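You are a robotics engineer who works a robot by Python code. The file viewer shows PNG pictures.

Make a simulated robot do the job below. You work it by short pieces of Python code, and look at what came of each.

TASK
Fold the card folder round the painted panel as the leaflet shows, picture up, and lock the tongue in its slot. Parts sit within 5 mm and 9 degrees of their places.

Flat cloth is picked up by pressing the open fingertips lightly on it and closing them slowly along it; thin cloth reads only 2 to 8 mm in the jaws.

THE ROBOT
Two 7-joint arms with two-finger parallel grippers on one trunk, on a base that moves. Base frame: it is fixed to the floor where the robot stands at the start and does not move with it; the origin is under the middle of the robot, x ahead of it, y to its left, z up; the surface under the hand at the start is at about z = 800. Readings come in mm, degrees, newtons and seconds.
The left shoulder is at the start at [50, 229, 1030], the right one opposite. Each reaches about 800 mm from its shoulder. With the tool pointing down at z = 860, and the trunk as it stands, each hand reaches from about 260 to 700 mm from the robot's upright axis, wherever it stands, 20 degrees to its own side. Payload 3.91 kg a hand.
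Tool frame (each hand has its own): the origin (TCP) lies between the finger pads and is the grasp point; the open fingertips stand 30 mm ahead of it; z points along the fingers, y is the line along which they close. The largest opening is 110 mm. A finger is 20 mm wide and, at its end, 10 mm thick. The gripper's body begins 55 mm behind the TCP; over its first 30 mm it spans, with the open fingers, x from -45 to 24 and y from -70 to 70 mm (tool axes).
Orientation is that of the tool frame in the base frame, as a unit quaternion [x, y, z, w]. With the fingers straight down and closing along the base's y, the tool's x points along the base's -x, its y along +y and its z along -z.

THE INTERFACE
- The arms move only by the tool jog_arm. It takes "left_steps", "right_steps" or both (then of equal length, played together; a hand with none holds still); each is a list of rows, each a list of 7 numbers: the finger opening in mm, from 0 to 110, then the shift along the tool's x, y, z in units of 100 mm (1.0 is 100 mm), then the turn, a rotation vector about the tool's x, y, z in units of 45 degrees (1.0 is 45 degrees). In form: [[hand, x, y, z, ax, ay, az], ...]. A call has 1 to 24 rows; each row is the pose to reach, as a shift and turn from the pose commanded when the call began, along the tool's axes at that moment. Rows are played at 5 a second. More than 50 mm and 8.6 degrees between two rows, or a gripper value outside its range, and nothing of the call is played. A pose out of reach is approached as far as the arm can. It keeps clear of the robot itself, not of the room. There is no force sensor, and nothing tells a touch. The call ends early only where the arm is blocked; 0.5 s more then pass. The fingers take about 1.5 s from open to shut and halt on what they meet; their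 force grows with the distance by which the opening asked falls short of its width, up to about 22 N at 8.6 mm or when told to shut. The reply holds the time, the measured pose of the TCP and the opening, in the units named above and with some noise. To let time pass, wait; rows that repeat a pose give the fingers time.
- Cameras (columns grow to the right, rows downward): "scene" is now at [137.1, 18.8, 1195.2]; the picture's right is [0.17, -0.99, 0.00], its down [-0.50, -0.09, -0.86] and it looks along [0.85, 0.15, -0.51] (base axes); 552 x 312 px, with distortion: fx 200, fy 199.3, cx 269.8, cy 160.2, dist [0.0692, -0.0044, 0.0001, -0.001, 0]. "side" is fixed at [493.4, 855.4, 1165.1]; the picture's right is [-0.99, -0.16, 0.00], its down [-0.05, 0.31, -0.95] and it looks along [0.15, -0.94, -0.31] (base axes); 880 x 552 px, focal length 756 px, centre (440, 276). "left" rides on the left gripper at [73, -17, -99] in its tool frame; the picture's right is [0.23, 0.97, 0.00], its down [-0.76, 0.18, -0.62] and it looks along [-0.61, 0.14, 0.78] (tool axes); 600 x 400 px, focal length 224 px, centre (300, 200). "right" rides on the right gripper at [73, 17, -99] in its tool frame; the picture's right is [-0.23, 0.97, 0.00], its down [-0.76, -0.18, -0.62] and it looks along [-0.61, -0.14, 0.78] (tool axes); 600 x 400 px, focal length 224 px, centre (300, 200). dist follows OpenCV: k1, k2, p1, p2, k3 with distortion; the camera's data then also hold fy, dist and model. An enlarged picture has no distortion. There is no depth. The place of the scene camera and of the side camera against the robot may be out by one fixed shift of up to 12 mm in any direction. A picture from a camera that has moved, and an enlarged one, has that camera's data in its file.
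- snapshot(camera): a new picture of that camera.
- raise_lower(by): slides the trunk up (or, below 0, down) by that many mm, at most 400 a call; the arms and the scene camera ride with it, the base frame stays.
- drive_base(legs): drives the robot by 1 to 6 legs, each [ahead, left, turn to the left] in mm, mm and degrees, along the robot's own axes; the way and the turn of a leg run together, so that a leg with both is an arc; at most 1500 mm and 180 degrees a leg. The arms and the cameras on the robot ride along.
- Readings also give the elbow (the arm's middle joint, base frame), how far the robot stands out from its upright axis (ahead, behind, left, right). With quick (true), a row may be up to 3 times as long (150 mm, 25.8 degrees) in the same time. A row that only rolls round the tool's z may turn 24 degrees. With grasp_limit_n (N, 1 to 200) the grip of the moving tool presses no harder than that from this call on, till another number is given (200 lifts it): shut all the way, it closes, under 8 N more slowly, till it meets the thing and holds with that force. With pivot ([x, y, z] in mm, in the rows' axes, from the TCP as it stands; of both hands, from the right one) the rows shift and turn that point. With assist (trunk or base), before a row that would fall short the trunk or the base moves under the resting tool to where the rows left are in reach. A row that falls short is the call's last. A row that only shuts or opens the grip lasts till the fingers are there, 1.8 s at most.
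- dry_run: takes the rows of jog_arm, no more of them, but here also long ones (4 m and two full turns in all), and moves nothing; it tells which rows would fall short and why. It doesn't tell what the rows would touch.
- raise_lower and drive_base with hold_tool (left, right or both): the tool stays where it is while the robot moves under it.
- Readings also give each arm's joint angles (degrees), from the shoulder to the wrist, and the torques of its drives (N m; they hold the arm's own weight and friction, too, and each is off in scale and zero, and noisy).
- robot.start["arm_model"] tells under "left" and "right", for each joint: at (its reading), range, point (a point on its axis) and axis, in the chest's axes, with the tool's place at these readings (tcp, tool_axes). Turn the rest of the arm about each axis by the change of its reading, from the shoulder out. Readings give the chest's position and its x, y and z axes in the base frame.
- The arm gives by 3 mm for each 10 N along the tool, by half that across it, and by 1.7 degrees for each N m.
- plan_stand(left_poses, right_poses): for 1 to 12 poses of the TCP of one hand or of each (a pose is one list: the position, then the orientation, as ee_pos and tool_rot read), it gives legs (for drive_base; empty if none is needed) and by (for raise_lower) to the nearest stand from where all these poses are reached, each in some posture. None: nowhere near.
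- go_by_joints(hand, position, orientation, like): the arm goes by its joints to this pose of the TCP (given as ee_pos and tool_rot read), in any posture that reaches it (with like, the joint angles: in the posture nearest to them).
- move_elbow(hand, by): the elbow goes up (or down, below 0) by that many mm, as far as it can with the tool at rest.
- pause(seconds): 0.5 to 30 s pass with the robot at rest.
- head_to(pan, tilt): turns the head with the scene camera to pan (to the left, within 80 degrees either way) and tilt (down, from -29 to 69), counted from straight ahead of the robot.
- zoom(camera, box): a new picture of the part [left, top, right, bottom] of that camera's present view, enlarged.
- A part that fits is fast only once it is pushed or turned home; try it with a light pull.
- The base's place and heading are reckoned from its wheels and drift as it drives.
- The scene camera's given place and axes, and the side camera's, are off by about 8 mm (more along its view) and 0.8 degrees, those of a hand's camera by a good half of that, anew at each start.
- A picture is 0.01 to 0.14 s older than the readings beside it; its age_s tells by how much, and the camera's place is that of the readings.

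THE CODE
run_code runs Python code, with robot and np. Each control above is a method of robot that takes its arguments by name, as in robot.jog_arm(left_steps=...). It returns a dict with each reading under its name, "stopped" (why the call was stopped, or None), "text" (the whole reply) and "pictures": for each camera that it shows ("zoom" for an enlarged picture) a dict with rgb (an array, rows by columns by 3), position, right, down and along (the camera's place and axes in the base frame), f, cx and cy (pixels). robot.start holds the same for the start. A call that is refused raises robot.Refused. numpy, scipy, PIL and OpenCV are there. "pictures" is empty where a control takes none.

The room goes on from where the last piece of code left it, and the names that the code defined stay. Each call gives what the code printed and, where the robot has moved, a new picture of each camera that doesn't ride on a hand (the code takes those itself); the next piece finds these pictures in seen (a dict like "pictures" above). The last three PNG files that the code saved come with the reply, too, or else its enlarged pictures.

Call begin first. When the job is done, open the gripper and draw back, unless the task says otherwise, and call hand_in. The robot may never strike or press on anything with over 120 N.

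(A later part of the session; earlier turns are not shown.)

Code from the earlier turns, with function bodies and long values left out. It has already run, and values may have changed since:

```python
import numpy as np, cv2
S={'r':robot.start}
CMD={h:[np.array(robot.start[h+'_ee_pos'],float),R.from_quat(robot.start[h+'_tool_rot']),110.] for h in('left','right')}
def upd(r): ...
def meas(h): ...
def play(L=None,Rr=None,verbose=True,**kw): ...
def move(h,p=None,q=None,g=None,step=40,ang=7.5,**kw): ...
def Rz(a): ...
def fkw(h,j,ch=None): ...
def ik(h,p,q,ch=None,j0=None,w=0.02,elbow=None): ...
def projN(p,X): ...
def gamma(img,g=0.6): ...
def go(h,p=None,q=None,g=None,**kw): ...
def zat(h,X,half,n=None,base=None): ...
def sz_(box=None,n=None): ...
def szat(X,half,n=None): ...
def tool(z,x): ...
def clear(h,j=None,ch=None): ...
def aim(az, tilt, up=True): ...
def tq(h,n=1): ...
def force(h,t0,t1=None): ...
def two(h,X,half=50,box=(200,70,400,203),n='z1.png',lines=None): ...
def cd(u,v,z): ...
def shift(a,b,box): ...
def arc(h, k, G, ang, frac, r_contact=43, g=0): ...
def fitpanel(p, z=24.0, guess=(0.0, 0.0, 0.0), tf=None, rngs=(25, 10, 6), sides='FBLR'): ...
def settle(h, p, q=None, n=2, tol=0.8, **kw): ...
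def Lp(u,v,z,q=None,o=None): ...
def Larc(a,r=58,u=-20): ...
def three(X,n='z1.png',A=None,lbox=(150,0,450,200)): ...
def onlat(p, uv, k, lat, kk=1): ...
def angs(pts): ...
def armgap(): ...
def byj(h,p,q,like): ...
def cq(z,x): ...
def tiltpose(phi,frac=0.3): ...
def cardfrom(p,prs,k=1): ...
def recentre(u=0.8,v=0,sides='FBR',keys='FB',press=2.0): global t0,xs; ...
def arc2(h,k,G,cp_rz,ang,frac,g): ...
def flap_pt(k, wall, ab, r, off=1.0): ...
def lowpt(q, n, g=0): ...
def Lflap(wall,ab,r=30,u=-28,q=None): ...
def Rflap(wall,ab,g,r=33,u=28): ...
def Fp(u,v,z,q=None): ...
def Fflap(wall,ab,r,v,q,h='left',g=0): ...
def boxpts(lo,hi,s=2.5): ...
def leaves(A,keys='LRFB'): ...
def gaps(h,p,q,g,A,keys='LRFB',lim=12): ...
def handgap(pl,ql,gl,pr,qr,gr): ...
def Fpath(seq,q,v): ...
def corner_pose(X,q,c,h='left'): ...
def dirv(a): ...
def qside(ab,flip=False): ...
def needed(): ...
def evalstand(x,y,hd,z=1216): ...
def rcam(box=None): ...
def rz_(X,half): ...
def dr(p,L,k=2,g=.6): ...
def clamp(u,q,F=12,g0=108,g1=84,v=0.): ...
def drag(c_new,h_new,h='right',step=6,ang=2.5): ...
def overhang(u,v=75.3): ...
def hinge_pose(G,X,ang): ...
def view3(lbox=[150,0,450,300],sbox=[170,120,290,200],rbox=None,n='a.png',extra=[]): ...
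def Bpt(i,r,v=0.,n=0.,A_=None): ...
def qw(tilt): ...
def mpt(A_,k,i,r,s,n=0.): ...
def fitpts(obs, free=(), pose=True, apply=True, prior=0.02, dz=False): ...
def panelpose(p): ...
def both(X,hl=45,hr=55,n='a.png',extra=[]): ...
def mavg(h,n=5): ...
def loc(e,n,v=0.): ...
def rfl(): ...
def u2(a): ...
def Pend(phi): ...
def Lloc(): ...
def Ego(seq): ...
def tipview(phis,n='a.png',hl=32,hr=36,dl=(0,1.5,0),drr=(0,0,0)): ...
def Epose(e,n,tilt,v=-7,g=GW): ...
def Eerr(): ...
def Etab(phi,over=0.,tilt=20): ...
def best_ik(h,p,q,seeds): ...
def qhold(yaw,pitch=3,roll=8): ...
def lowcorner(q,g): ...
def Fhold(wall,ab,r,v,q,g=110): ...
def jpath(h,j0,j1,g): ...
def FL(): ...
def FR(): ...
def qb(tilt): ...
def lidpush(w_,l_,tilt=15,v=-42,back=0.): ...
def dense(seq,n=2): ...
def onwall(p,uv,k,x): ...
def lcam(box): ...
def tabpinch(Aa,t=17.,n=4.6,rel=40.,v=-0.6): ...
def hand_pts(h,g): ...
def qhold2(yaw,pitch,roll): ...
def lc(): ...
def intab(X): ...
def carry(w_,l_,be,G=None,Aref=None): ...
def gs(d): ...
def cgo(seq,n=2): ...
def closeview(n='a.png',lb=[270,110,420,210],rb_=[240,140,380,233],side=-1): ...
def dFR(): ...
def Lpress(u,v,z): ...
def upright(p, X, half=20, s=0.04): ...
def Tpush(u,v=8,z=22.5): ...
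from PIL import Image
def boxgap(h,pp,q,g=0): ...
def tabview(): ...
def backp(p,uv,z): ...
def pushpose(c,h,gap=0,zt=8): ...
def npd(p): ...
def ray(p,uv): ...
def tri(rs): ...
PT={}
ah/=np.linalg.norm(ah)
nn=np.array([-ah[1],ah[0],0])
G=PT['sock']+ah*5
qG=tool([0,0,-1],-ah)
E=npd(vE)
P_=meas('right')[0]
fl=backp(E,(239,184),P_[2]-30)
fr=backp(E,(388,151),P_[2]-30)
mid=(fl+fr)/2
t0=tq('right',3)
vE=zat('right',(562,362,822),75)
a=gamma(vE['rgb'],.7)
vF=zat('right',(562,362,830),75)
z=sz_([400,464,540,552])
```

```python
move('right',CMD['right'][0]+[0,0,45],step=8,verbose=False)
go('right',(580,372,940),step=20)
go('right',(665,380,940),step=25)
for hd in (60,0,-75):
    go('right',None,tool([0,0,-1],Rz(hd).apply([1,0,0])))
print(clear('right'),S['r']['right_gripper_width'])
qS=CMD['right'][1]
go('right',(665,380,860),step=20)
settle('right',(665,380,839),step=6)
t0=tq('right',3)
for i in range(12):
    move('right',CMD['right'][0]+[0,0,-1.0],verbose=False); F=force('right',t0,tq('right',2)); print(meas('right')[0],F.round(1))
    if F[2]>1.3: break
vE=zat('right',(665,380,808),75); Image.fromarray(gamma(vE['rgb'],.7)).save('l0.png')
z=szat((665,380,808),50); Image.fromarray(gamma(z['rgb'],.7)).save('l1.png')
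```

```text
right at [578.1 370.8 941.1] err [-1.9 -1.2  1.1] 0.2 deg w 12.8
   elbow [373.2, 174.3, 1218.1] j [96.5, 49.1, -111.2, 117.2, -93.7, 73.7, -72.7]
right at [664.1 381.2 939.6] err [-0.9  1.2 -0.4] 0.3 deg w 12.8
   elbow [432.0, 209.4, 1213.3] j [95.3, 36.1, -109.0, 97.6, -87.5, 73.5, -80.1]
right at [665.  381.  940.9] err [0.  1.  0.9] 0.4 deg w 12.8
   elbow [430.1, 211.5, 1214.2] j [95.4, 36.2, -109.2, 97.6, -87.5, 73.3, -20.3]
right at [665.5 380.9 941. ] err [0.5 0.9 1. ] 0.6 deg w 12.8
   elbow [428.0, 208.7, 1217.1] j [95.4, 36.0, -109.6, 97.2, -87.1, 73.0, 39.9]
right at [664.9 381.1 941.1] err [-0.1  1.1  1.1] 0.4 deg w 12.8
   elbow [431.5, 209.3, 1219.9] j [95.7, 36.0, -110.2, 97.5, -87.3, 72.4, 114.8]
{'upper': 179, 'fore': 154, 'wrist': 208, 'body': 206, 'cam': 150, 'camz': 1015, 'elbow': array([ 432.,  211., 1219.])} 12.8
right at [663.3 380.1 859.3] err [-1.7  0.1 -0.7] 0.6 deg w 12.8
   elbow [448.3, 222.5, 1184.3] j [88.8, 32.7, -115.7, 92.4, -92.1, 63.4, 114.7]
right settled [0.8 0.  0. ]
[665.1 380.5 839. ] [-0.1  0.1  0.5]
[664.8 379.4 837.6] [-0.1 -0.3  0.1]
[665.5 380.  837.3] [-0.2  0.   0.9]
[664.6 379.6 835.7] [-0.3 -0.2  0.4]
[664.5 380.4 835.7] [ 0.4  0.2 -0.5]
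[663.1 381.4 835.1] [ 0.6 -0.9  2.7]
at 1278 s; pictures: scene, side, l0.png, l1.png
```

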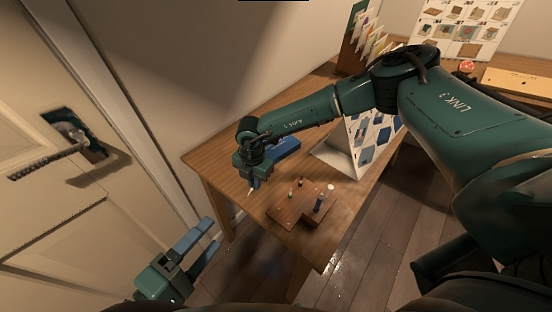

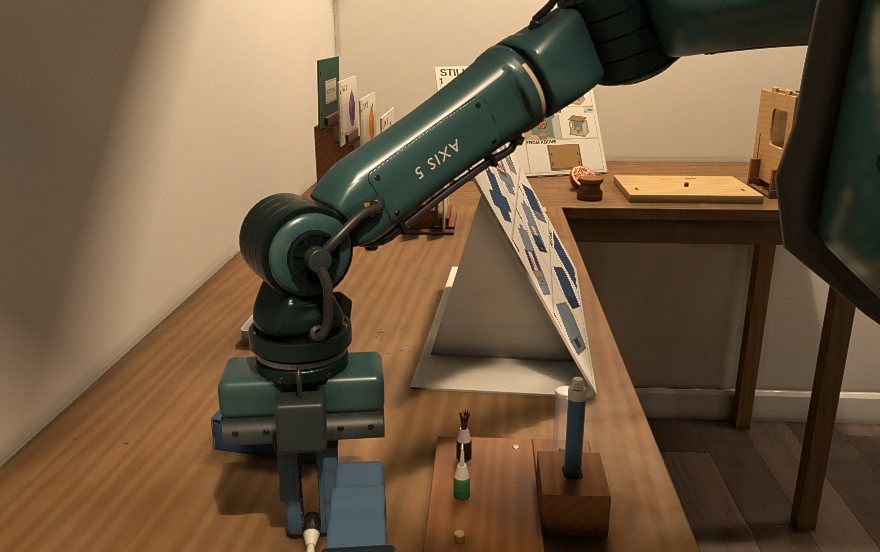

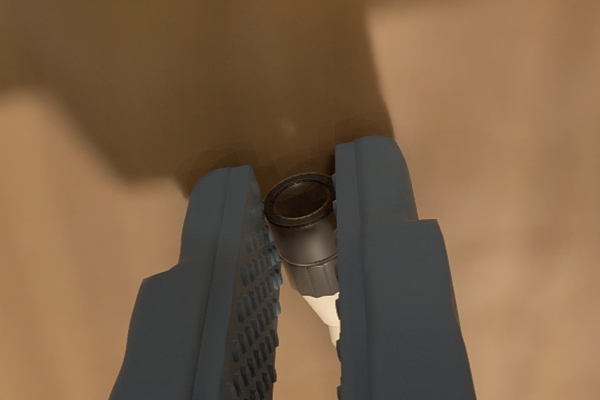

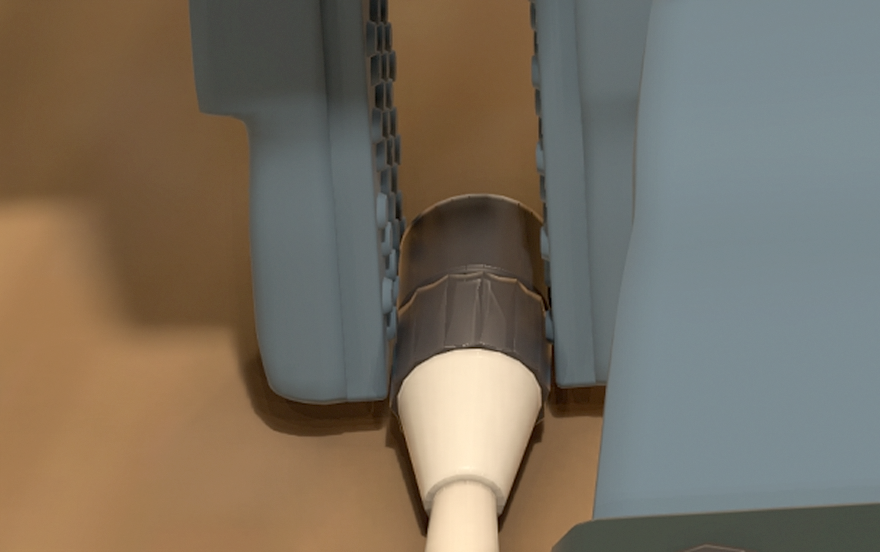

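```python
move('right',CMD['right'][0]+[0,0,0.6],verbose=False)
c=CMD['right']
play(None,[(c[0],c[1],g) for g in (8,12,15,18,22,26)])
upd(robot.pause(seconds=1.0))
v1=zat('right',(662,392,808),75); a=gamma(v1['rgb'],.7)
move('right',CMD['right'][0]+[0,0,25],step=6,verbose=False)
move('right',CMD['right'][0]+[0,0,25],g=60,step=10,verbose=False); upd(robot.pause(seconds=1.0))
v2=zat('right',(660,396,808),60)
go('right',(655,425,900)); upd(robot.pause(seconds=0.5))
v3=zat('right',(660,396,808),60)
Image.fromarray(np.hstack([a,gamma(v2['rgb'],.7),gamma(v3['rgb'],.7)])).save('l0.png')
```

```text
right at [662.8 381.5 835. ] err [-2.2  1.5  1.4] 0.5 deg w 25.9
right at [653.6 424.2 901.6] err [-1.4 -0.8  1.6] 0.5 deg w 59.6
   elbow [453.4, 223.5, 1201.5] j [92.5, 30.8, -112.8, 99.8, -91.5, 68.2, 123.7]
at 1286 s; pictures: scene, side, l0.png
```

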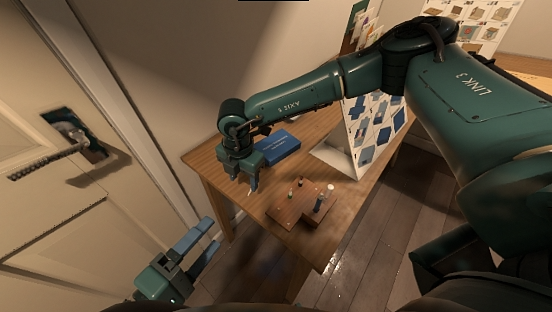

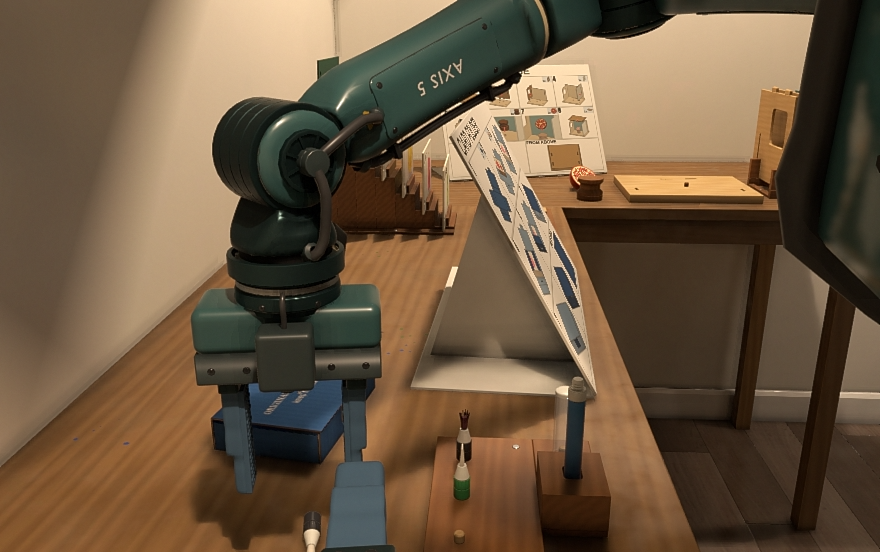

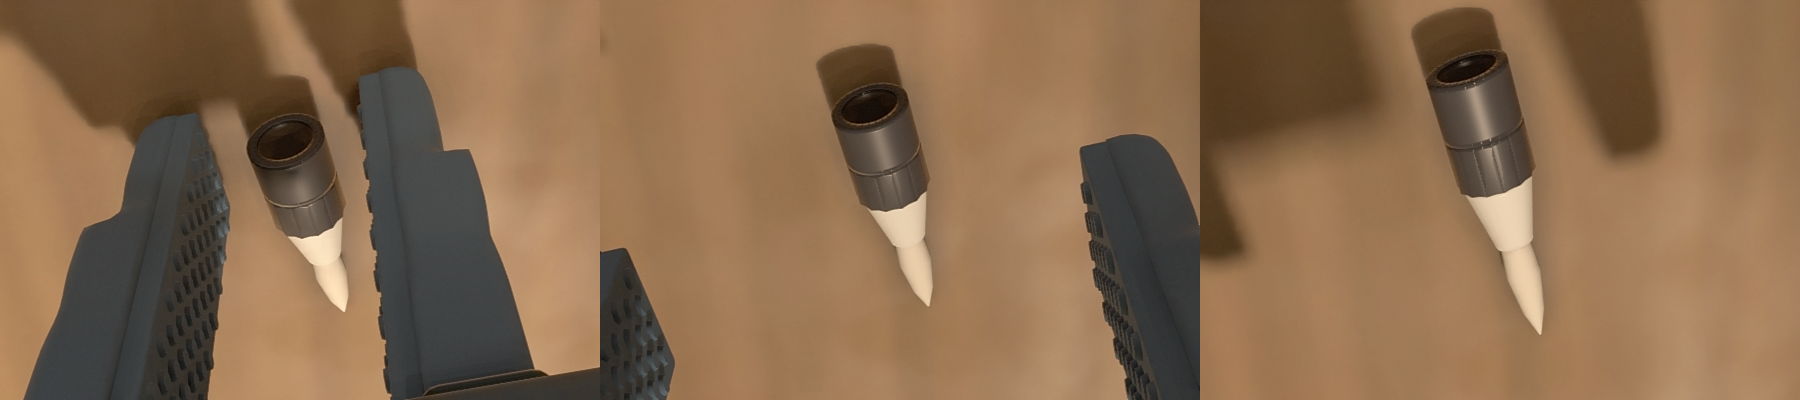

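```python
ZTAB=799.7
ss=[backp(npd(v),np.array(u)-.5,ZTAB+10.9) for v,u in ((v1,(286,140)),(v2,(270,106)),(v3,(267,70)))]
tt=[backp(npd(v),np.array(u)-.5,ZTAB+2.0) for v,u in ((v1,(345,311)),(v2,(329,305)),(v3,(340,334)))]
print(np.round(ss,1),np.round(tt,1))
S2=np.mean(ss,0); T2=np.mean(tt,0); a2=(T2-S2); print(np.linalg.norm(a2)); a2/=np.linalg.norm(a2); hd2=np.degrees(np.arctan2(a2[1],a2[0])); print(a2,hd2)
go('right',(700,350,985))
go('right',None,tool([0,0,-1],[1,0,0]))
qK=aim(hd2-180,55)
w2=np.array([0,0,1.])-a2*a2[2]; w2/=np.linalg.norm(w2)
corner=S2+a2*14.5; corner[2]=ZTAB+1.5; corner[:2]+=(-6.8*w2)[:2]
pK=corner-qK.apply([-10,0,30])
print('pK',pK, 'head in tool: sock',qK.inv().apply(S2-pK),'axis',qK.inv().apply(a2))
# final pose
Rt=type(qK); aF=np.array([0,0,1.]); wF=-ah
Rh=Rt.from_matrix(np.column_stack([aF,wF,np.cross(aF,wF)])@np.column_stack([a2,w2,np.cross(a2,w2)]).T)
qF=Rh*qK; PEG=np.array([551.3,389.8,811.5]); pF=PEG-Rh.apply(S2-pK); print('pF',pF,qF.as_matrix().T.round(2))
jK,er,_=ik('left',pK,qK,j0=[30,5,-80,90,-10,-60,-110],w=0.01); print(er,jK.round())
print(best_ik('left',pF,qF,[jK+[0,0,0,0,0,0,180],[0,20,-40,110,60,-20,100],[10,20,-40,110,0,-40,60]]))
for nm,p_,q_ in(('pick',pK,qK),('final',pF,qF)):
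    for k,H in hand_pts('left',24).items():
        X=q_.apply(H)+p_; i=np.argmin(X[:,2]); print(nm,k,'lowest',X[i].round(1),'pen',np.linalg.norm((X-[469,330,0])[:,:2],axis=1).min().round(),'green',np.linalg.norm((X-[557.5,336,0])[:,:2],axis=1).min().round(),'red',np.linalg.norm((X-[563,282,0])[:,:2],axis=1).min().round())
```

```text
[[664.8 377.8 810.6]
 [665.7 377.3 810.6]
 [665.2 376.3 810.6]] [[652.3 422.8 801.7]
 [653.3 421.5 801.7]
 [652.9 420.4 801.7]]
46.972142205532194
[-0.26  0.95 -0.19] 105.5950865618104
right at [698.5 348.9 985.5] err [-1.5 -1.1  0.5] 0.4 deg w 59.6
   elbow [436.0, 215.0, 1232.5] j [99.0, 34.7, -107.3, 87.6, -81.6, 78.0, 105.8]
right at [699.3 349.6 985.5] err [-0.7 -0.4  0.5] 0.1 deg w 59.6
   elbow [434.7, 216.8, 1224.4] j [96.7, 34.9, -104.3, 87.6, -83.9, 79.7, 31.1]
pK [656.7  407.75 826.6 ] head in tool: sock [ 5.13  0.   35.22] axis [-0.72  0.   -0.7 ]
pF [540.4  408.6  839.68] [[-0.35  0.6  -0.72]
 [ 0.87  0.5   0.  ]
 [ 0.36 -0.62 -0.7 ]]
0.0007929912943241786 [  54.   12.  -95.   86.   12.  -32. -126.]
[(np.float64(0.0), [45.0, 1.0, -95.0, 98.0, 4.0, -69.0, 66.0]), (np.float64(0.0), [33.0, 1.0, -84.0, 98.0, -2.0, -69.0, 53.0]), (np.float64(0.0), [10.0, -6.0, -63.0, 98.0, -13.0, -66.0, 26.0])]
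pick f+ lowest [650.2 386.4 801.2] pen 174.0 green 93.0 red 121.0
pick f- lowest [673.3 392.8 801.2] pen 214.0 green 127.0 red 151.0
pick body lowest [660.3 487.8 822.5] pen 143.0 green 86.0 red 138.0
pick cam lowest [688.3 450.9 908.4] pen 196.0 green 117.0 red 153.0
final f+ lowest [558.1 402.  811.6] pen 113.0 green 54.0 red 108.0
final f- lowest [537.3 390.  811.6] pen 77.0 green 43.0 red 95.0
final body lowest [451.3 422.7 860. ] pen 63.0 green 82.0 red 133.0
final cam lowest [443.2 492.5 820.8] pen 133.0 green 158.0 red 207.0
at 1289 s; pictures: scene, side
```

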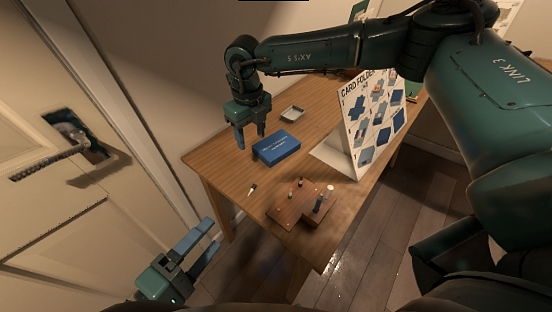

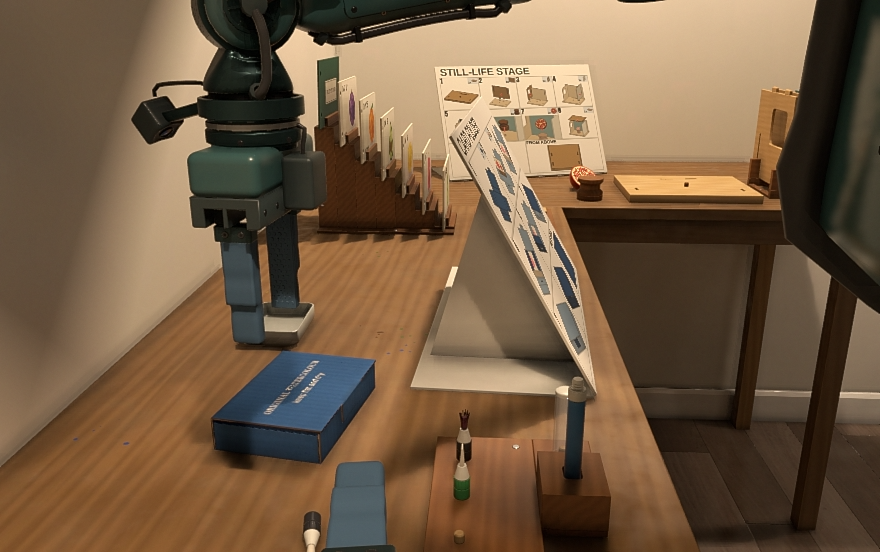

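```python
pK0=np.array([625,530,935.])
j0=np.array(S['r']['left_joint angles'],float)
jK0,er,_=ik('left',pK0,qK,j0=[34,14,-83,113,-16,-70,-116],w=0.01); print(er,jK0.round())
H=np.vstack(list(hand_pts('left',90).values()))
for t in np.linspace(0,1,7):
    P,M,pts=fkw('left',j0+(jK0-j0)*t); X=H@M.T+P; print('%.2f'%t,P.round(),X.min(0).round(),X.max(0).round(),pts[3].round())
go('left',None,None,30)
byj('left',pK0,qK,jK0)
go('left',pK-qK.apply([0,0,30])+[0,0,45],qK,30)
settle('left',pK-qK.apply([0,0,10])+[0,0,22],qK,step=10)
v4=zat('left',S2+a2*20,70); Image.fromarray(gamma(v4['rgb'],.7)).save('l0.png')
print(meas('left')[0],projN(npd(v4),S2).round(),projN(npd(v4),T2).round())
```

```text
0.001070047914417462 [  60.   36.  -93.  125.   16.  -47. -126.]
0.00 [565. 593. 927.] [439. 557. 862.] [ 596.  727. 1007.] [ 383. 1045.  933.]
0.17 [547. 555. 944.] [437. 518. 881.] [ 608.  684. 1026.] [ 441. 1027.  926.]
0.33 [535. 531. 950.] [465. 498. 867.] [ 612.  672. 1022.] [ 499. 1010.  931.]
0.50 [533. 518. 946.] [468. 474. 870.] [ 613.  665. 1042.] [553. 994. 950.]
0.67 [547. 515. 937.] [501. 464. 874.] [ 652.  654. 1054.] [602. 981. 981.]
0.83 [578. 519. 931.] [509. 467. 874.] [ 677.  660. 1055.] [ 642.  971. 1021.]
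1.00 [625. 530. 935.] [527. 486. 910.] [ 686.  661. 1086.] [ 673.  966. 1069.]
left at [564.8 593.7 927.1] err [-0.16 -0.05 -2.6 ] 0.1 deg w 30.1
   elbow [385.6, 1047.5, 936.1] j [-18.8, 29.2, -34.1, 128.2, 60.7, -16.1, 41.1]
[-0.1 -0.8 -0.4] [61.6, 36.3, -94.4, 125.5, 16.2, -46.3, -124.3]
left at [650.8 430.2 887.1] err [ 0.7  -1.22 -1.71] 0.3 deg w 30.1
   elbow [677.0, 867.4, 1050.2] j [60.7, 18.2, -95.2, 100.6, 17.2, -39.5, -125.1]
left settled [-0.1  -0.16 -0.27]
[654.6 415.8 854.6] [318. 102.] [276. 344.]
at 1297 s; pictures: scene, side, l0.png
```

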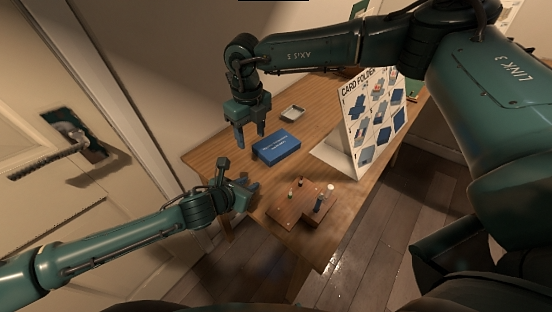

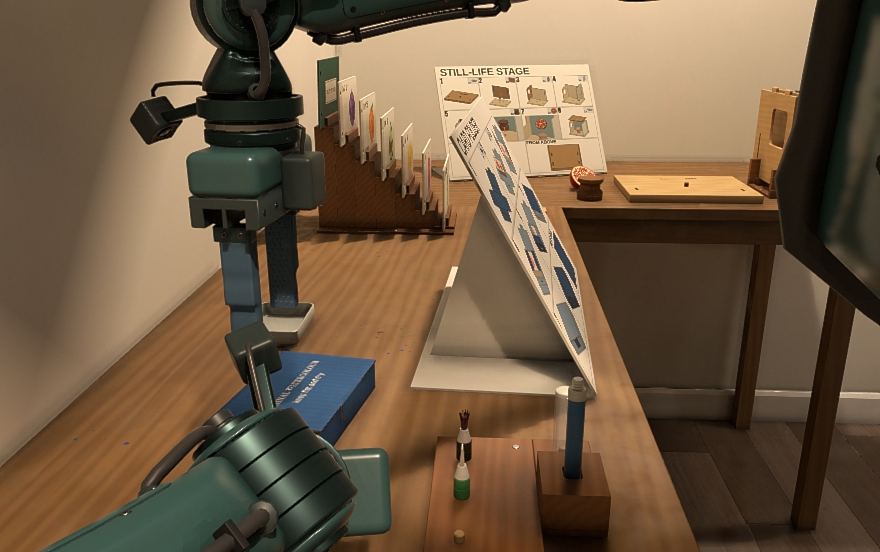

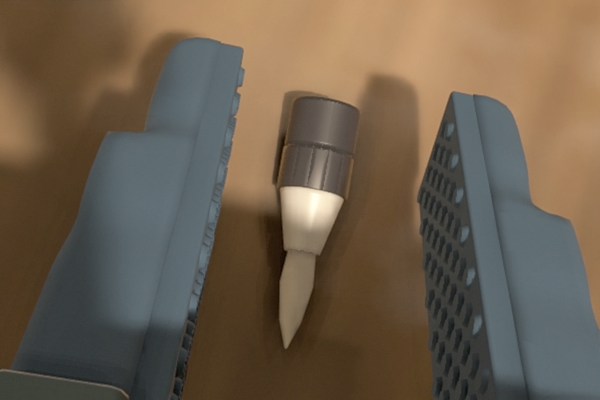

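```python
dT=backp(npd(v4),(285-.5,348-.5),T2[2])-T2; print(dT)
pK1=pK+dT
settle('left',pK1+[0,0,12],qK,step=6)
settle('left',pK1+[0,0,4],qK,step=3)
tl0=tq('left',3)
for i in range(6):
    move('left',CMD['left'][0]+[0,0,-1.0],verbose=False); F=force('left',tl0,tq('left',2)); m=meas('left')[0]; print((m-pK1).round(1),F.round(1))
    if F[2]>1.0 or m[2]<pK1[2]+0.3: break
v5=zat('left',S2+a2*20,70); Image.fromarray(gamma(v5['rgb'],.7)).save('l0.png')
print(projN(npd(v5),S2+dT).round(),projN(npd(v5),T2+dT).round())
v6=zat('right',S2+a2*15,40); Image.fromarray(gamma(v6['rgb'],.7)).save('l1.png')
```

```text
[-1.85  0.01  0.  ]
left settled [ 0.05  0.35 -0.1 ]
left settled [-1.25 -0.05  0.1 ]
[-1.2  0.3  3.5] [-0.1  1.1  0.7]
[-0.1 -1.1  1.2] [-0.2  2.1  1.3]
[331.  88.] [282. 372.]
at 1304 s; pictures: scene, side, l0.png, l1.png
```

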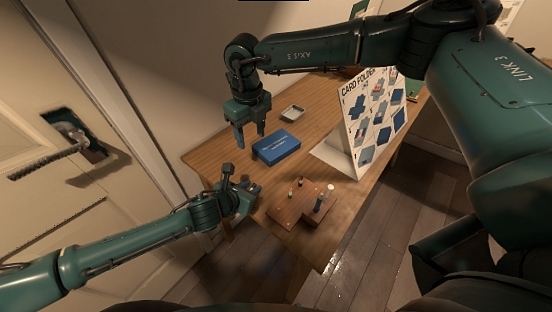

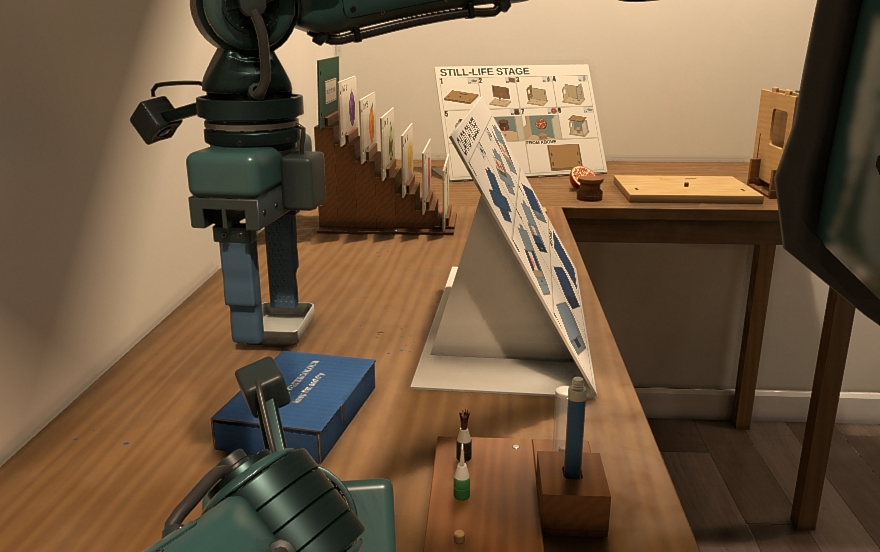

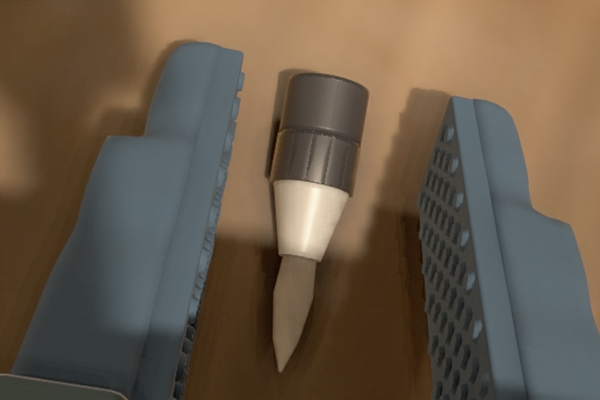

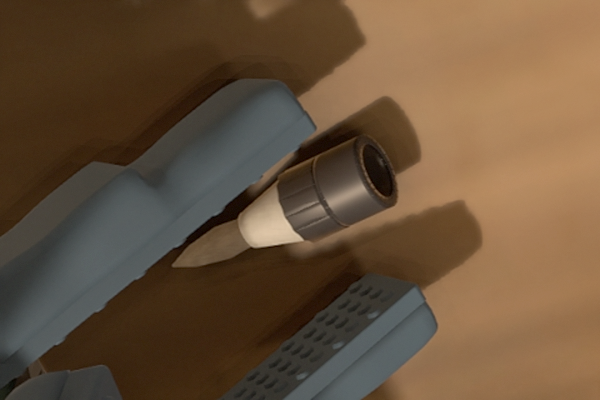

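```python
move('left',CMD['left'][0]+[0,0,-1.0],verbose=False); print(meas('left')[0]-pK1,force('left',tl0,tq('left',2)).round(1))
c=CMD['left']
play([(c[0],c[1],0)]*2,None,grasp_limit_n=8)
upd(robot.pause(seconds=1.0)); print('w',S['r']['left_gripper_width'])
v5=zat('left',S2+a2*20,70); v6=zat('right',S2+a2*15,40)
move('left',CMD['left'][0]+[0,0,20],step=4)
v7=zat('left',S2+a2*20+[0,0,20],70); v8=zat('right',S2+a2*15+[0,0,20],40)
Image.fromarray(gamma(np.vstack([np.hstack([v5['rgb'],v6['rgb']]),np.hstack([v7['rgb'],v8['rgb']])]),.7)).save('l0.png')
```

```text
[-0.05 -0.95  1.5 ] [-0.2  1.6  1. ]
left at [654.7 406.7 828.1] err [-0.08 -0.57  0.64] 0.2 deg w 12.6
w 12.6
left at [655.  407.5 847.4] err [ 0.22  0.23 -0.06] 0.1 deg w 12.6
at 1309 s; pictures: scene, side, l0.png
```

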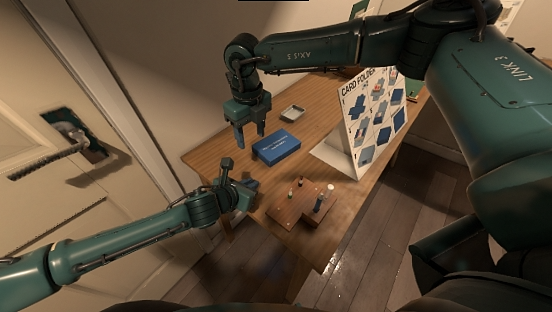

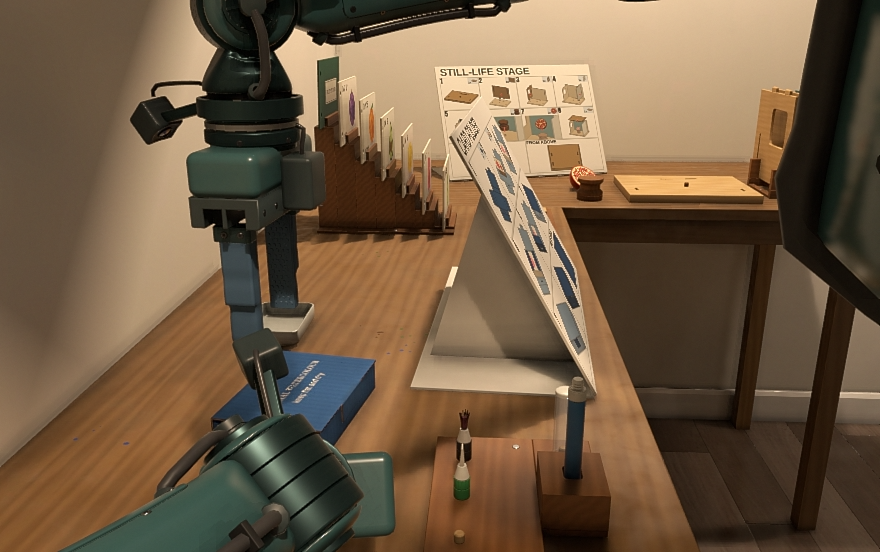

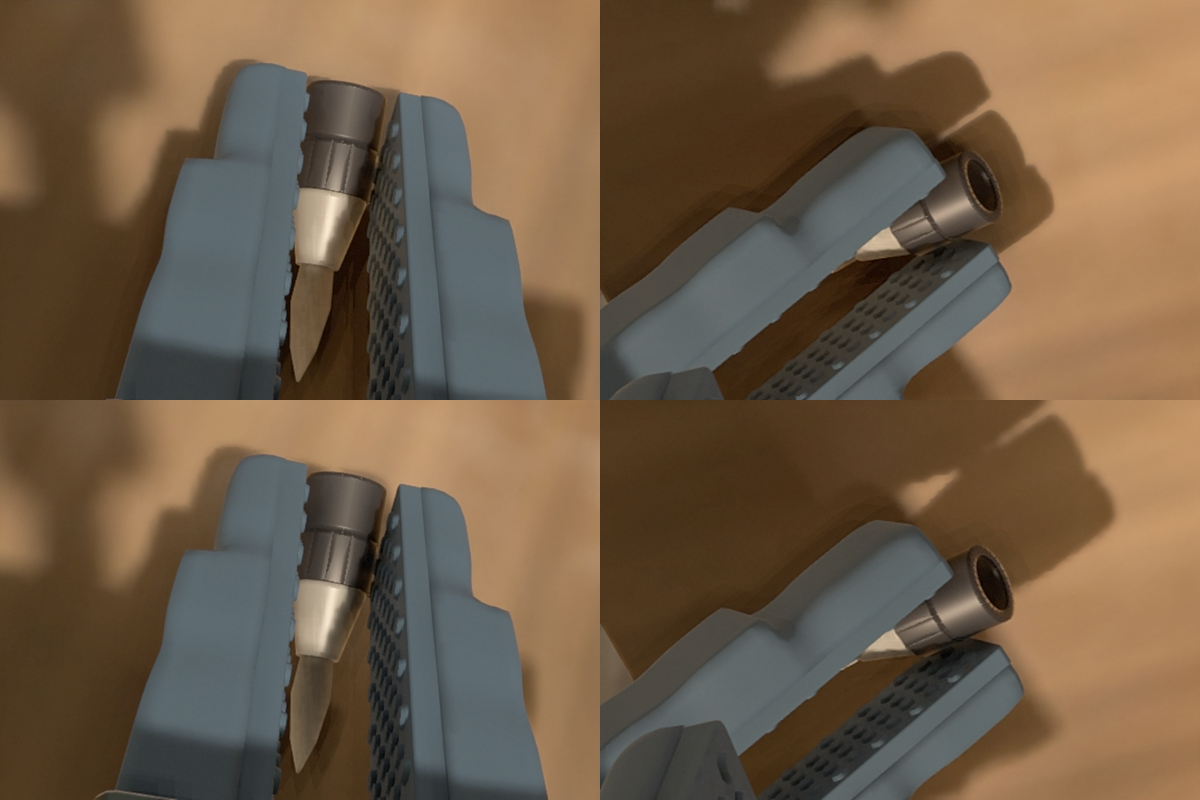

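```python
Pgrip=np.array([654.7,406.7,828.1]); sockT=qK.inv().apply(S2+dT-Pgrip); axT=qK.inv().apply(a2); print(sockT,axT)
move('left',CMD['left'][0]+[0,10,50],step=12,verbose=False)
go('left',(590,490,950),step=20)
j7=S['r']['left_joint angles'][6]
go('left',None,qK*Rz(20),ang=6); sg=1 if S['r']['left_joint angles'][6]>j7 else -1; print(sg)
for a_ in (75,130):
    go('left',None,qK*Rz(sg*a_),ang=6)
go('left',(560,470,940),qF,ang=6,step=15)
print(S['r']['left_gripper_width'])
qO=tool([0,0,-1],nn)
go('right',(660,420,985),qO,90); print(clear('right'))
print(handgap(pF,qF,24,np.array([635,438,970.]),qO,90),handgap(pF+[0,0,30],qF,24,np.array([635,438,970.]),qO,90),handgap(CMD['left'][0],qF,24,np.array([660,420,985.]),qO,90))
X=meas('left')[0]+meas('left')[1].apply(sockT)
v7=zat('left',X+[0,0,15],80); v8=zat('right',X+[0,0,15],80)
Image.fromarray(gamma(np.hstack([v7['rgb'],v8['rgb']]),.7)).save('l0.png')
```

```text
[ 3.34 -0.43 35.28] [-0.72  0.   -0.7 ]
left at [590.5 490.3 951.1] err [0.5 0.3 1.1] 0.1 deg w 12.6
   elbow [680.8, 911.2, 1055.4] j [61.2, 26.4, -93.2, 125.1, 15.5, -55.7, -121.5]
left at [589.2 490.1 949.7] err [-0.8  0.1 -0.3] 0.3 deg w 12.6
   elbow [693.9, 903.5, 1089.2] j [68.5, 25.2, -99.8, 124.7, 14.7, -54.4, -134.0]
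-1
left at [588.7 490.1 949.2] err [-1.3  0.1 -0.8] 0.2 deg w 12.6
   elbow [604.3, 918.7, 965.5] j [35.6, 22.4, -69.3, 124.8, 17.3, -62.7, -73.7]
left at [589.1 490.3 950.1] err [-0.9  0.3  0.1] 0.1 deg w 12.6
   elbow [522.7, 901.1, 912.9] j [18.2, 13.1, -53.3, 124.8, 16.2, -68.5, -38.9]
left at [559.3 469.5 939.8] err [-0.7 -0.5 -0.2] 0.1 deg w 12.6
   elbow [471.5, 832.3, 899.3] j [14.0, -1.5, -58.5, 120.7, -4.9, -86.3, 21.0]
12.6
right at [659.9 421.7 985.8] err [-0.1  1.7  0.8] 0.2 deg w 89.8
   elbow [446.4, 219.7, 1229.9] j [98.5, 33.0, -104.9, 101.3, -84.9, 78.5, 16.3]
{'upper': 183, 'fore': 182, 'wrist': 246, 'body': 209, 'cam': 309, 'camz': 1060, 'elbow': array([ 443.,  220., 1233.])}
(np.float64(28.7), 'body', 'f-') (np.float64(15.8), 'body', 'f-') (np.float64(37.8), 'f+', 'f-')
at 1323 s; pictures: scene, side, l0.png
```

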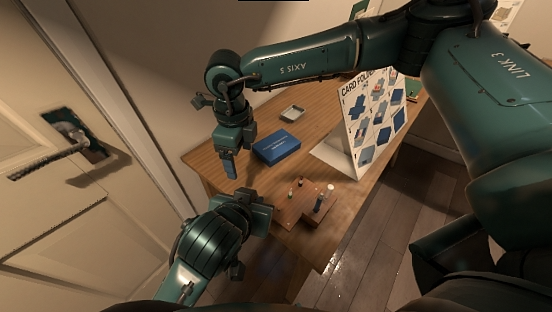

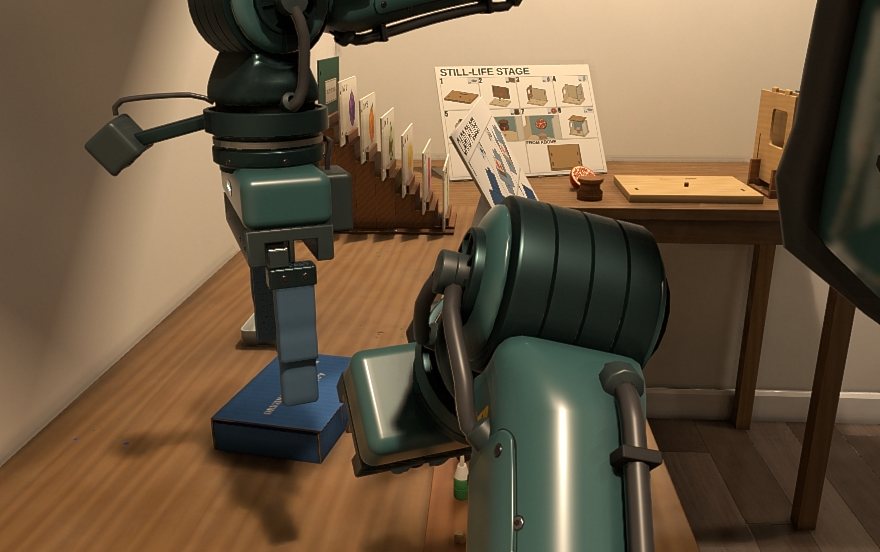

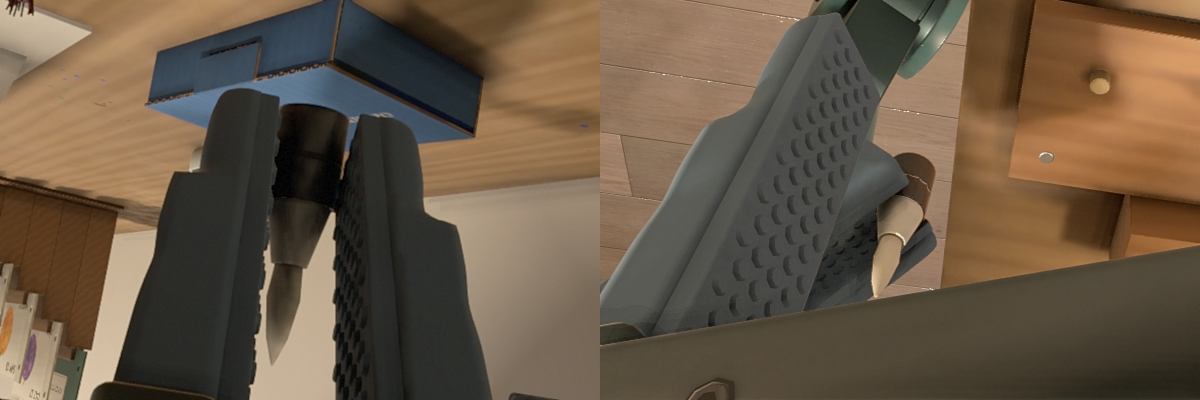

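```python
pF=PEG-qF.apply(sockT); print(pF,qF.apply(axT))
for t in (0.25,0.5,0.75,1): print(handgap(CMD['left'][0]*(1-t)+(pF+[0,0,55])*t,qF,14,CMD['right'][0],qO,90))
go('left',pF+[0,0,55],qF,step=12)
upd(robot.pause(seconds=0.5))
w1=zat('left',PEG+[0,0,30],70)
settle('left',pF+[0,0,22],qF,step=6)
upd(robot.pause(seconds=0.5))
w2_=zat('left',PEG+[0,0,22],60); r2=zat('right',PEG+[0,0,25],40)
Image.fromarray(gamma(np.hstack([w1['rgb'],w2_['rgb'],r2['rgb']]),.6)).save('l0.png')
X=meas('left')[0]+meas('left')[1].apply(sockT); print(X)
for v in (w1,w2_,r2): print('peg base/top',projN(npd(v),PEG).round(),projN(npd(v),PEG+[0,0,8]).round(),'sock',projN(npd(v),X).round(),'tip',projN(npd(v),X+[0,0,47]).round())
```

```text
[540.12 409.93 838.44] [0. 0. 1.]
(np.float64(44.0), 'body', 'f-')
(np.float64(35.1), 'body', 'f-')
(np.float64(33.0), 'body', 'f-')
(np.float64(33.7), 'body', 'f-')
left at [539.6 410.1 893.6] err [-0.52  0.17  0.16] 0.1 deg w 12.6
   elbow [495.5, 806.4, 912.8] j [19.8, -5.0, -67.8, 104.8, -7.0, -77.2, 32.3]
left settled [-1.38  0.83 -1.66]
[552.74 388.94 835.07]
peg base/top [331.  34.] [324.  78.] sock [312. 170.] tip [266. 441.]
peg base/top [330.  52.] [321. 106.] sock [307. 216.] tip [251. 548.]
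peg base/top [304. 130.] [303. 152.] sock [309. 194.] tip [306. 359.]
at 1328 s; pictures: scene, side, l0.png
```

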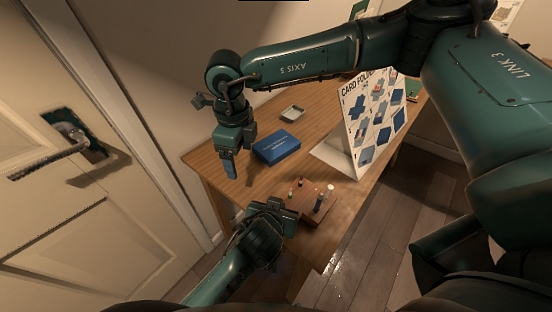

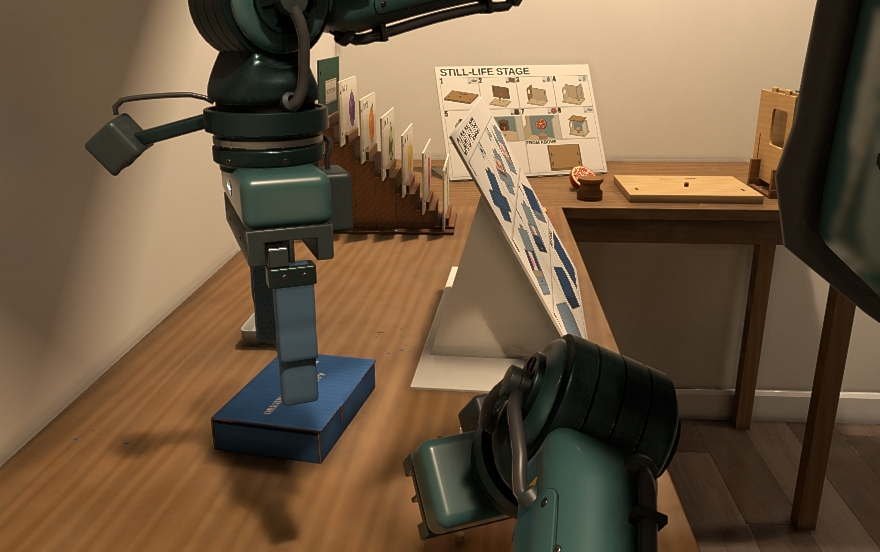

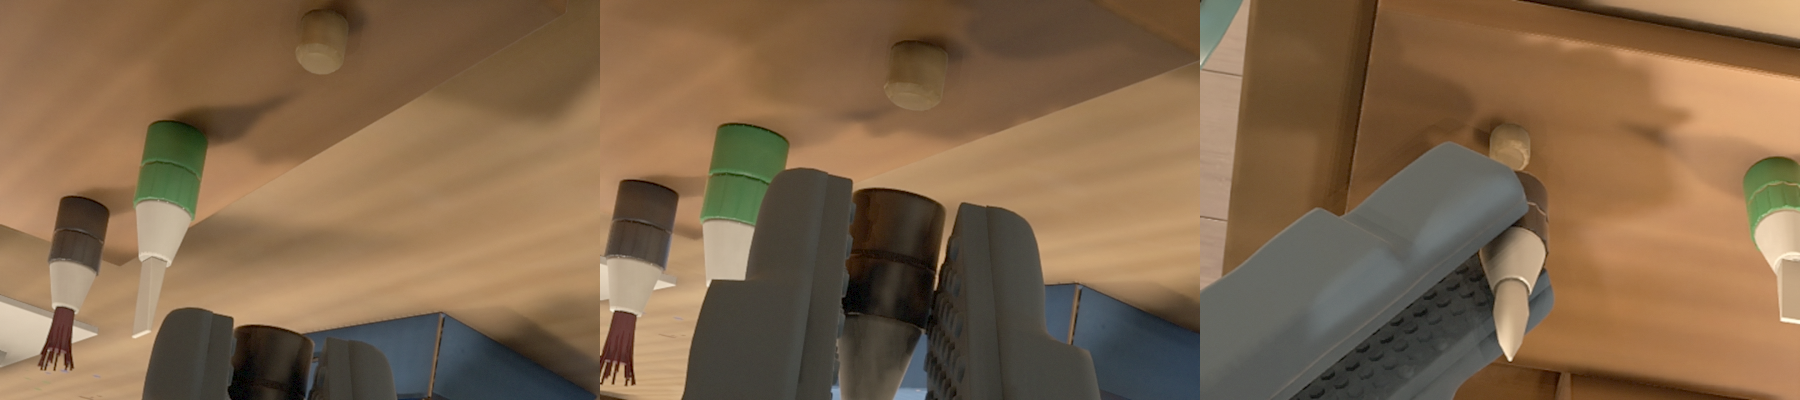

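```python
def look():
    l=zat('left',PEG+[0,0,12],40); r=zat('right',PEG+[0,0,16],25)
    return gamma(np.hstack([l['rgb'],r['rgb']]),.55)
settle('left',pF+[0,0,12],qF,step=4,n=3,tol=0.7)
upd(robot.pause(seconds=0.5)); print(meas('left')[0]-pF)
Image.fromarray(look()).save('l0.png')
```

```text
left settled [-0.08 -0.37  0.24]
[ 0.08  0.47 12.06]
at 1330 s; pictures: scene, side, l0.png
```

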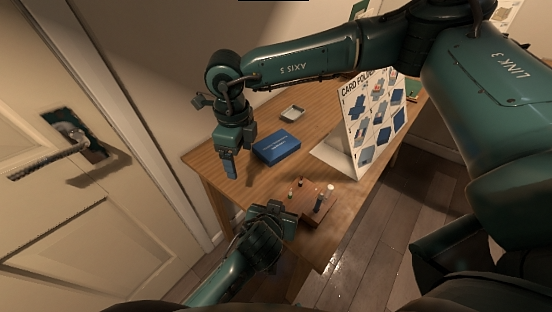

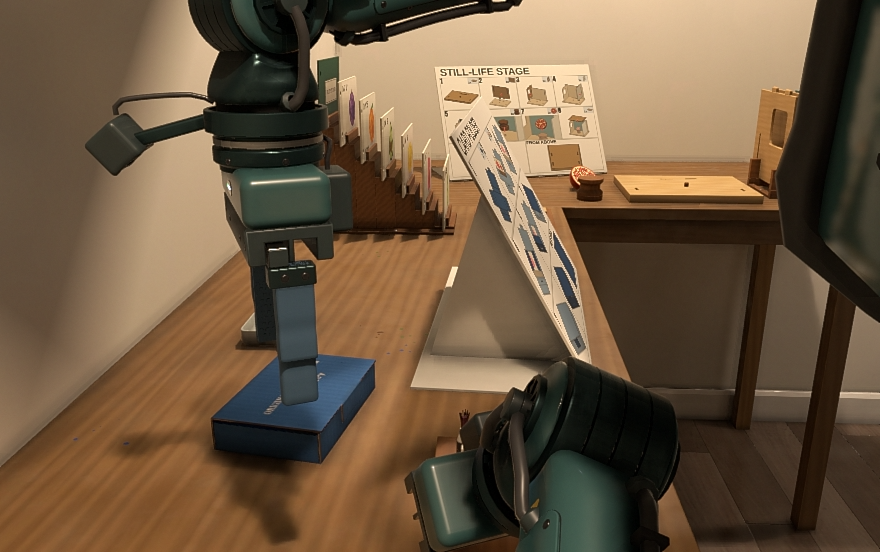

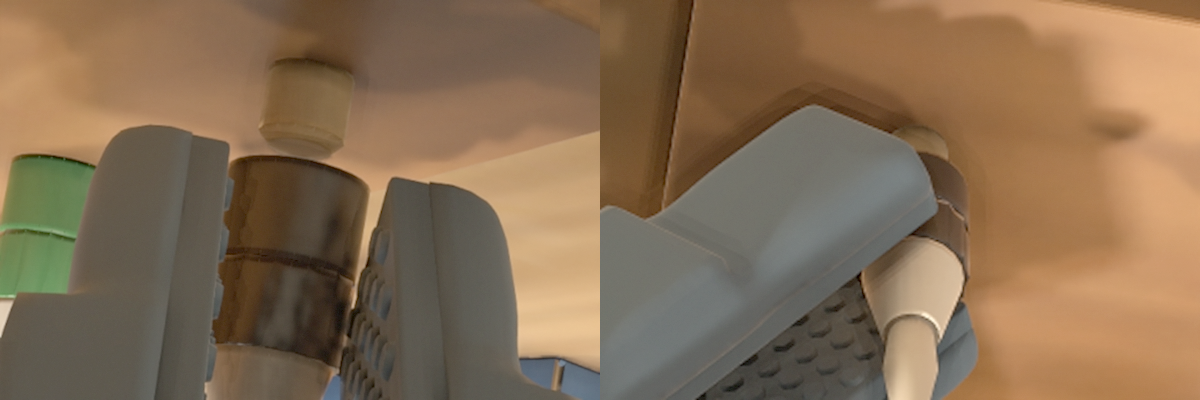

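```python
tl0=tq('left',3)
for i in range(9):
    move('left',CMD['left'][0]+[0,0,-1.4],verbose=False); F=force('left',tl0,tq('left',2)); m=meas('left')[0]-pF; print(m.round(1),F.round(1))
    if F[2]>2.2 or m[2]<1.6: break
Image.fromarray(look()).save('l0.png')
```

```text
[ 0.6 -0.3 10. ] [-0.1  0.3  0.3]
[-0.3  0.2  8.4] [-0.1  0.3  0.4]
[-0.2  0.1  6.5] [-0.   0.2  0.2]
[ 0.1 -0.2  5.3] [-0.1  0.3  0.4]
[-0.7  0.2  4.2] [-0.2  0.3  0.3]
[ 0.2 -0.2  3.6] [-0.9 -0.8  0.7]
[1.1 0.8 1.7] [-0.6 -0.1  0.6]
[1.2 0.7 1.3] [ 0.2 -0.3  1.6]
at 1338 s; pictures: scene, side, l0.png
```

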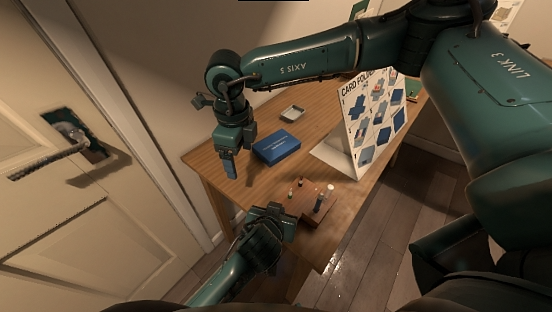

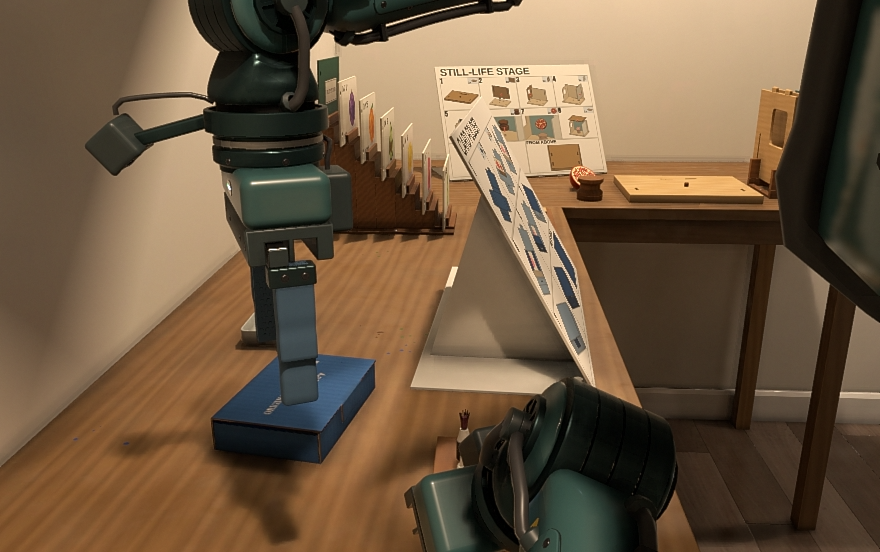

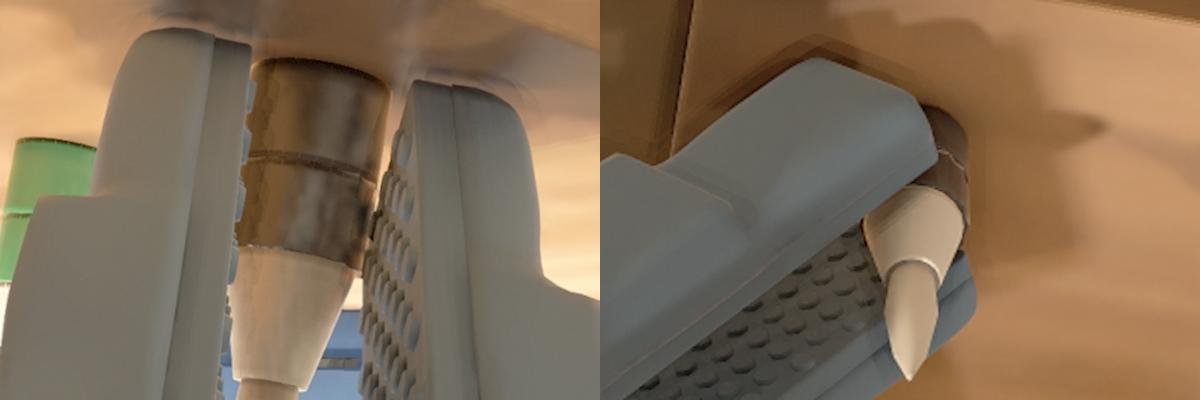

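```python
move('left',CMD['left'][0]+[0,0,0.6],verbose=False)
c=CMD['left']
play([(c[0],c[1],g) for g in (8,12,15,18,22,26,30)],None)
upd(robot.pause(seconds=1.0)); a=look()
move('left',CMD['left'][0]-qF.apply([0,0,30]),step=4,verbose=False)
move('left',CMD['left'][0]-qF.apply([0,0,30])+[0,0,-10],step=8)
upd(robot.pause(seconds=1.0))
l=zat('left',PEG+[0,-20,22],70); r=zat('right',PEG+[0,-20,22],50)
Image.fromarray(np.vstack([a,gamma(np.hstack([l['rgb'][::-1,::-1],r['rgb'][::-1,::-1]]),.55)])).save('l0.png')
```

```text
left at [540.7 411.  839.6] err [ 0.58  1.07 -0.24] 0.2 deg w 29.5
left at [518.3 446.  871.3] err [-0.2  -1.22 -0.28] 0.3 deg w 29.5
at 1346 s; pictures: scene, side, l0.png
```

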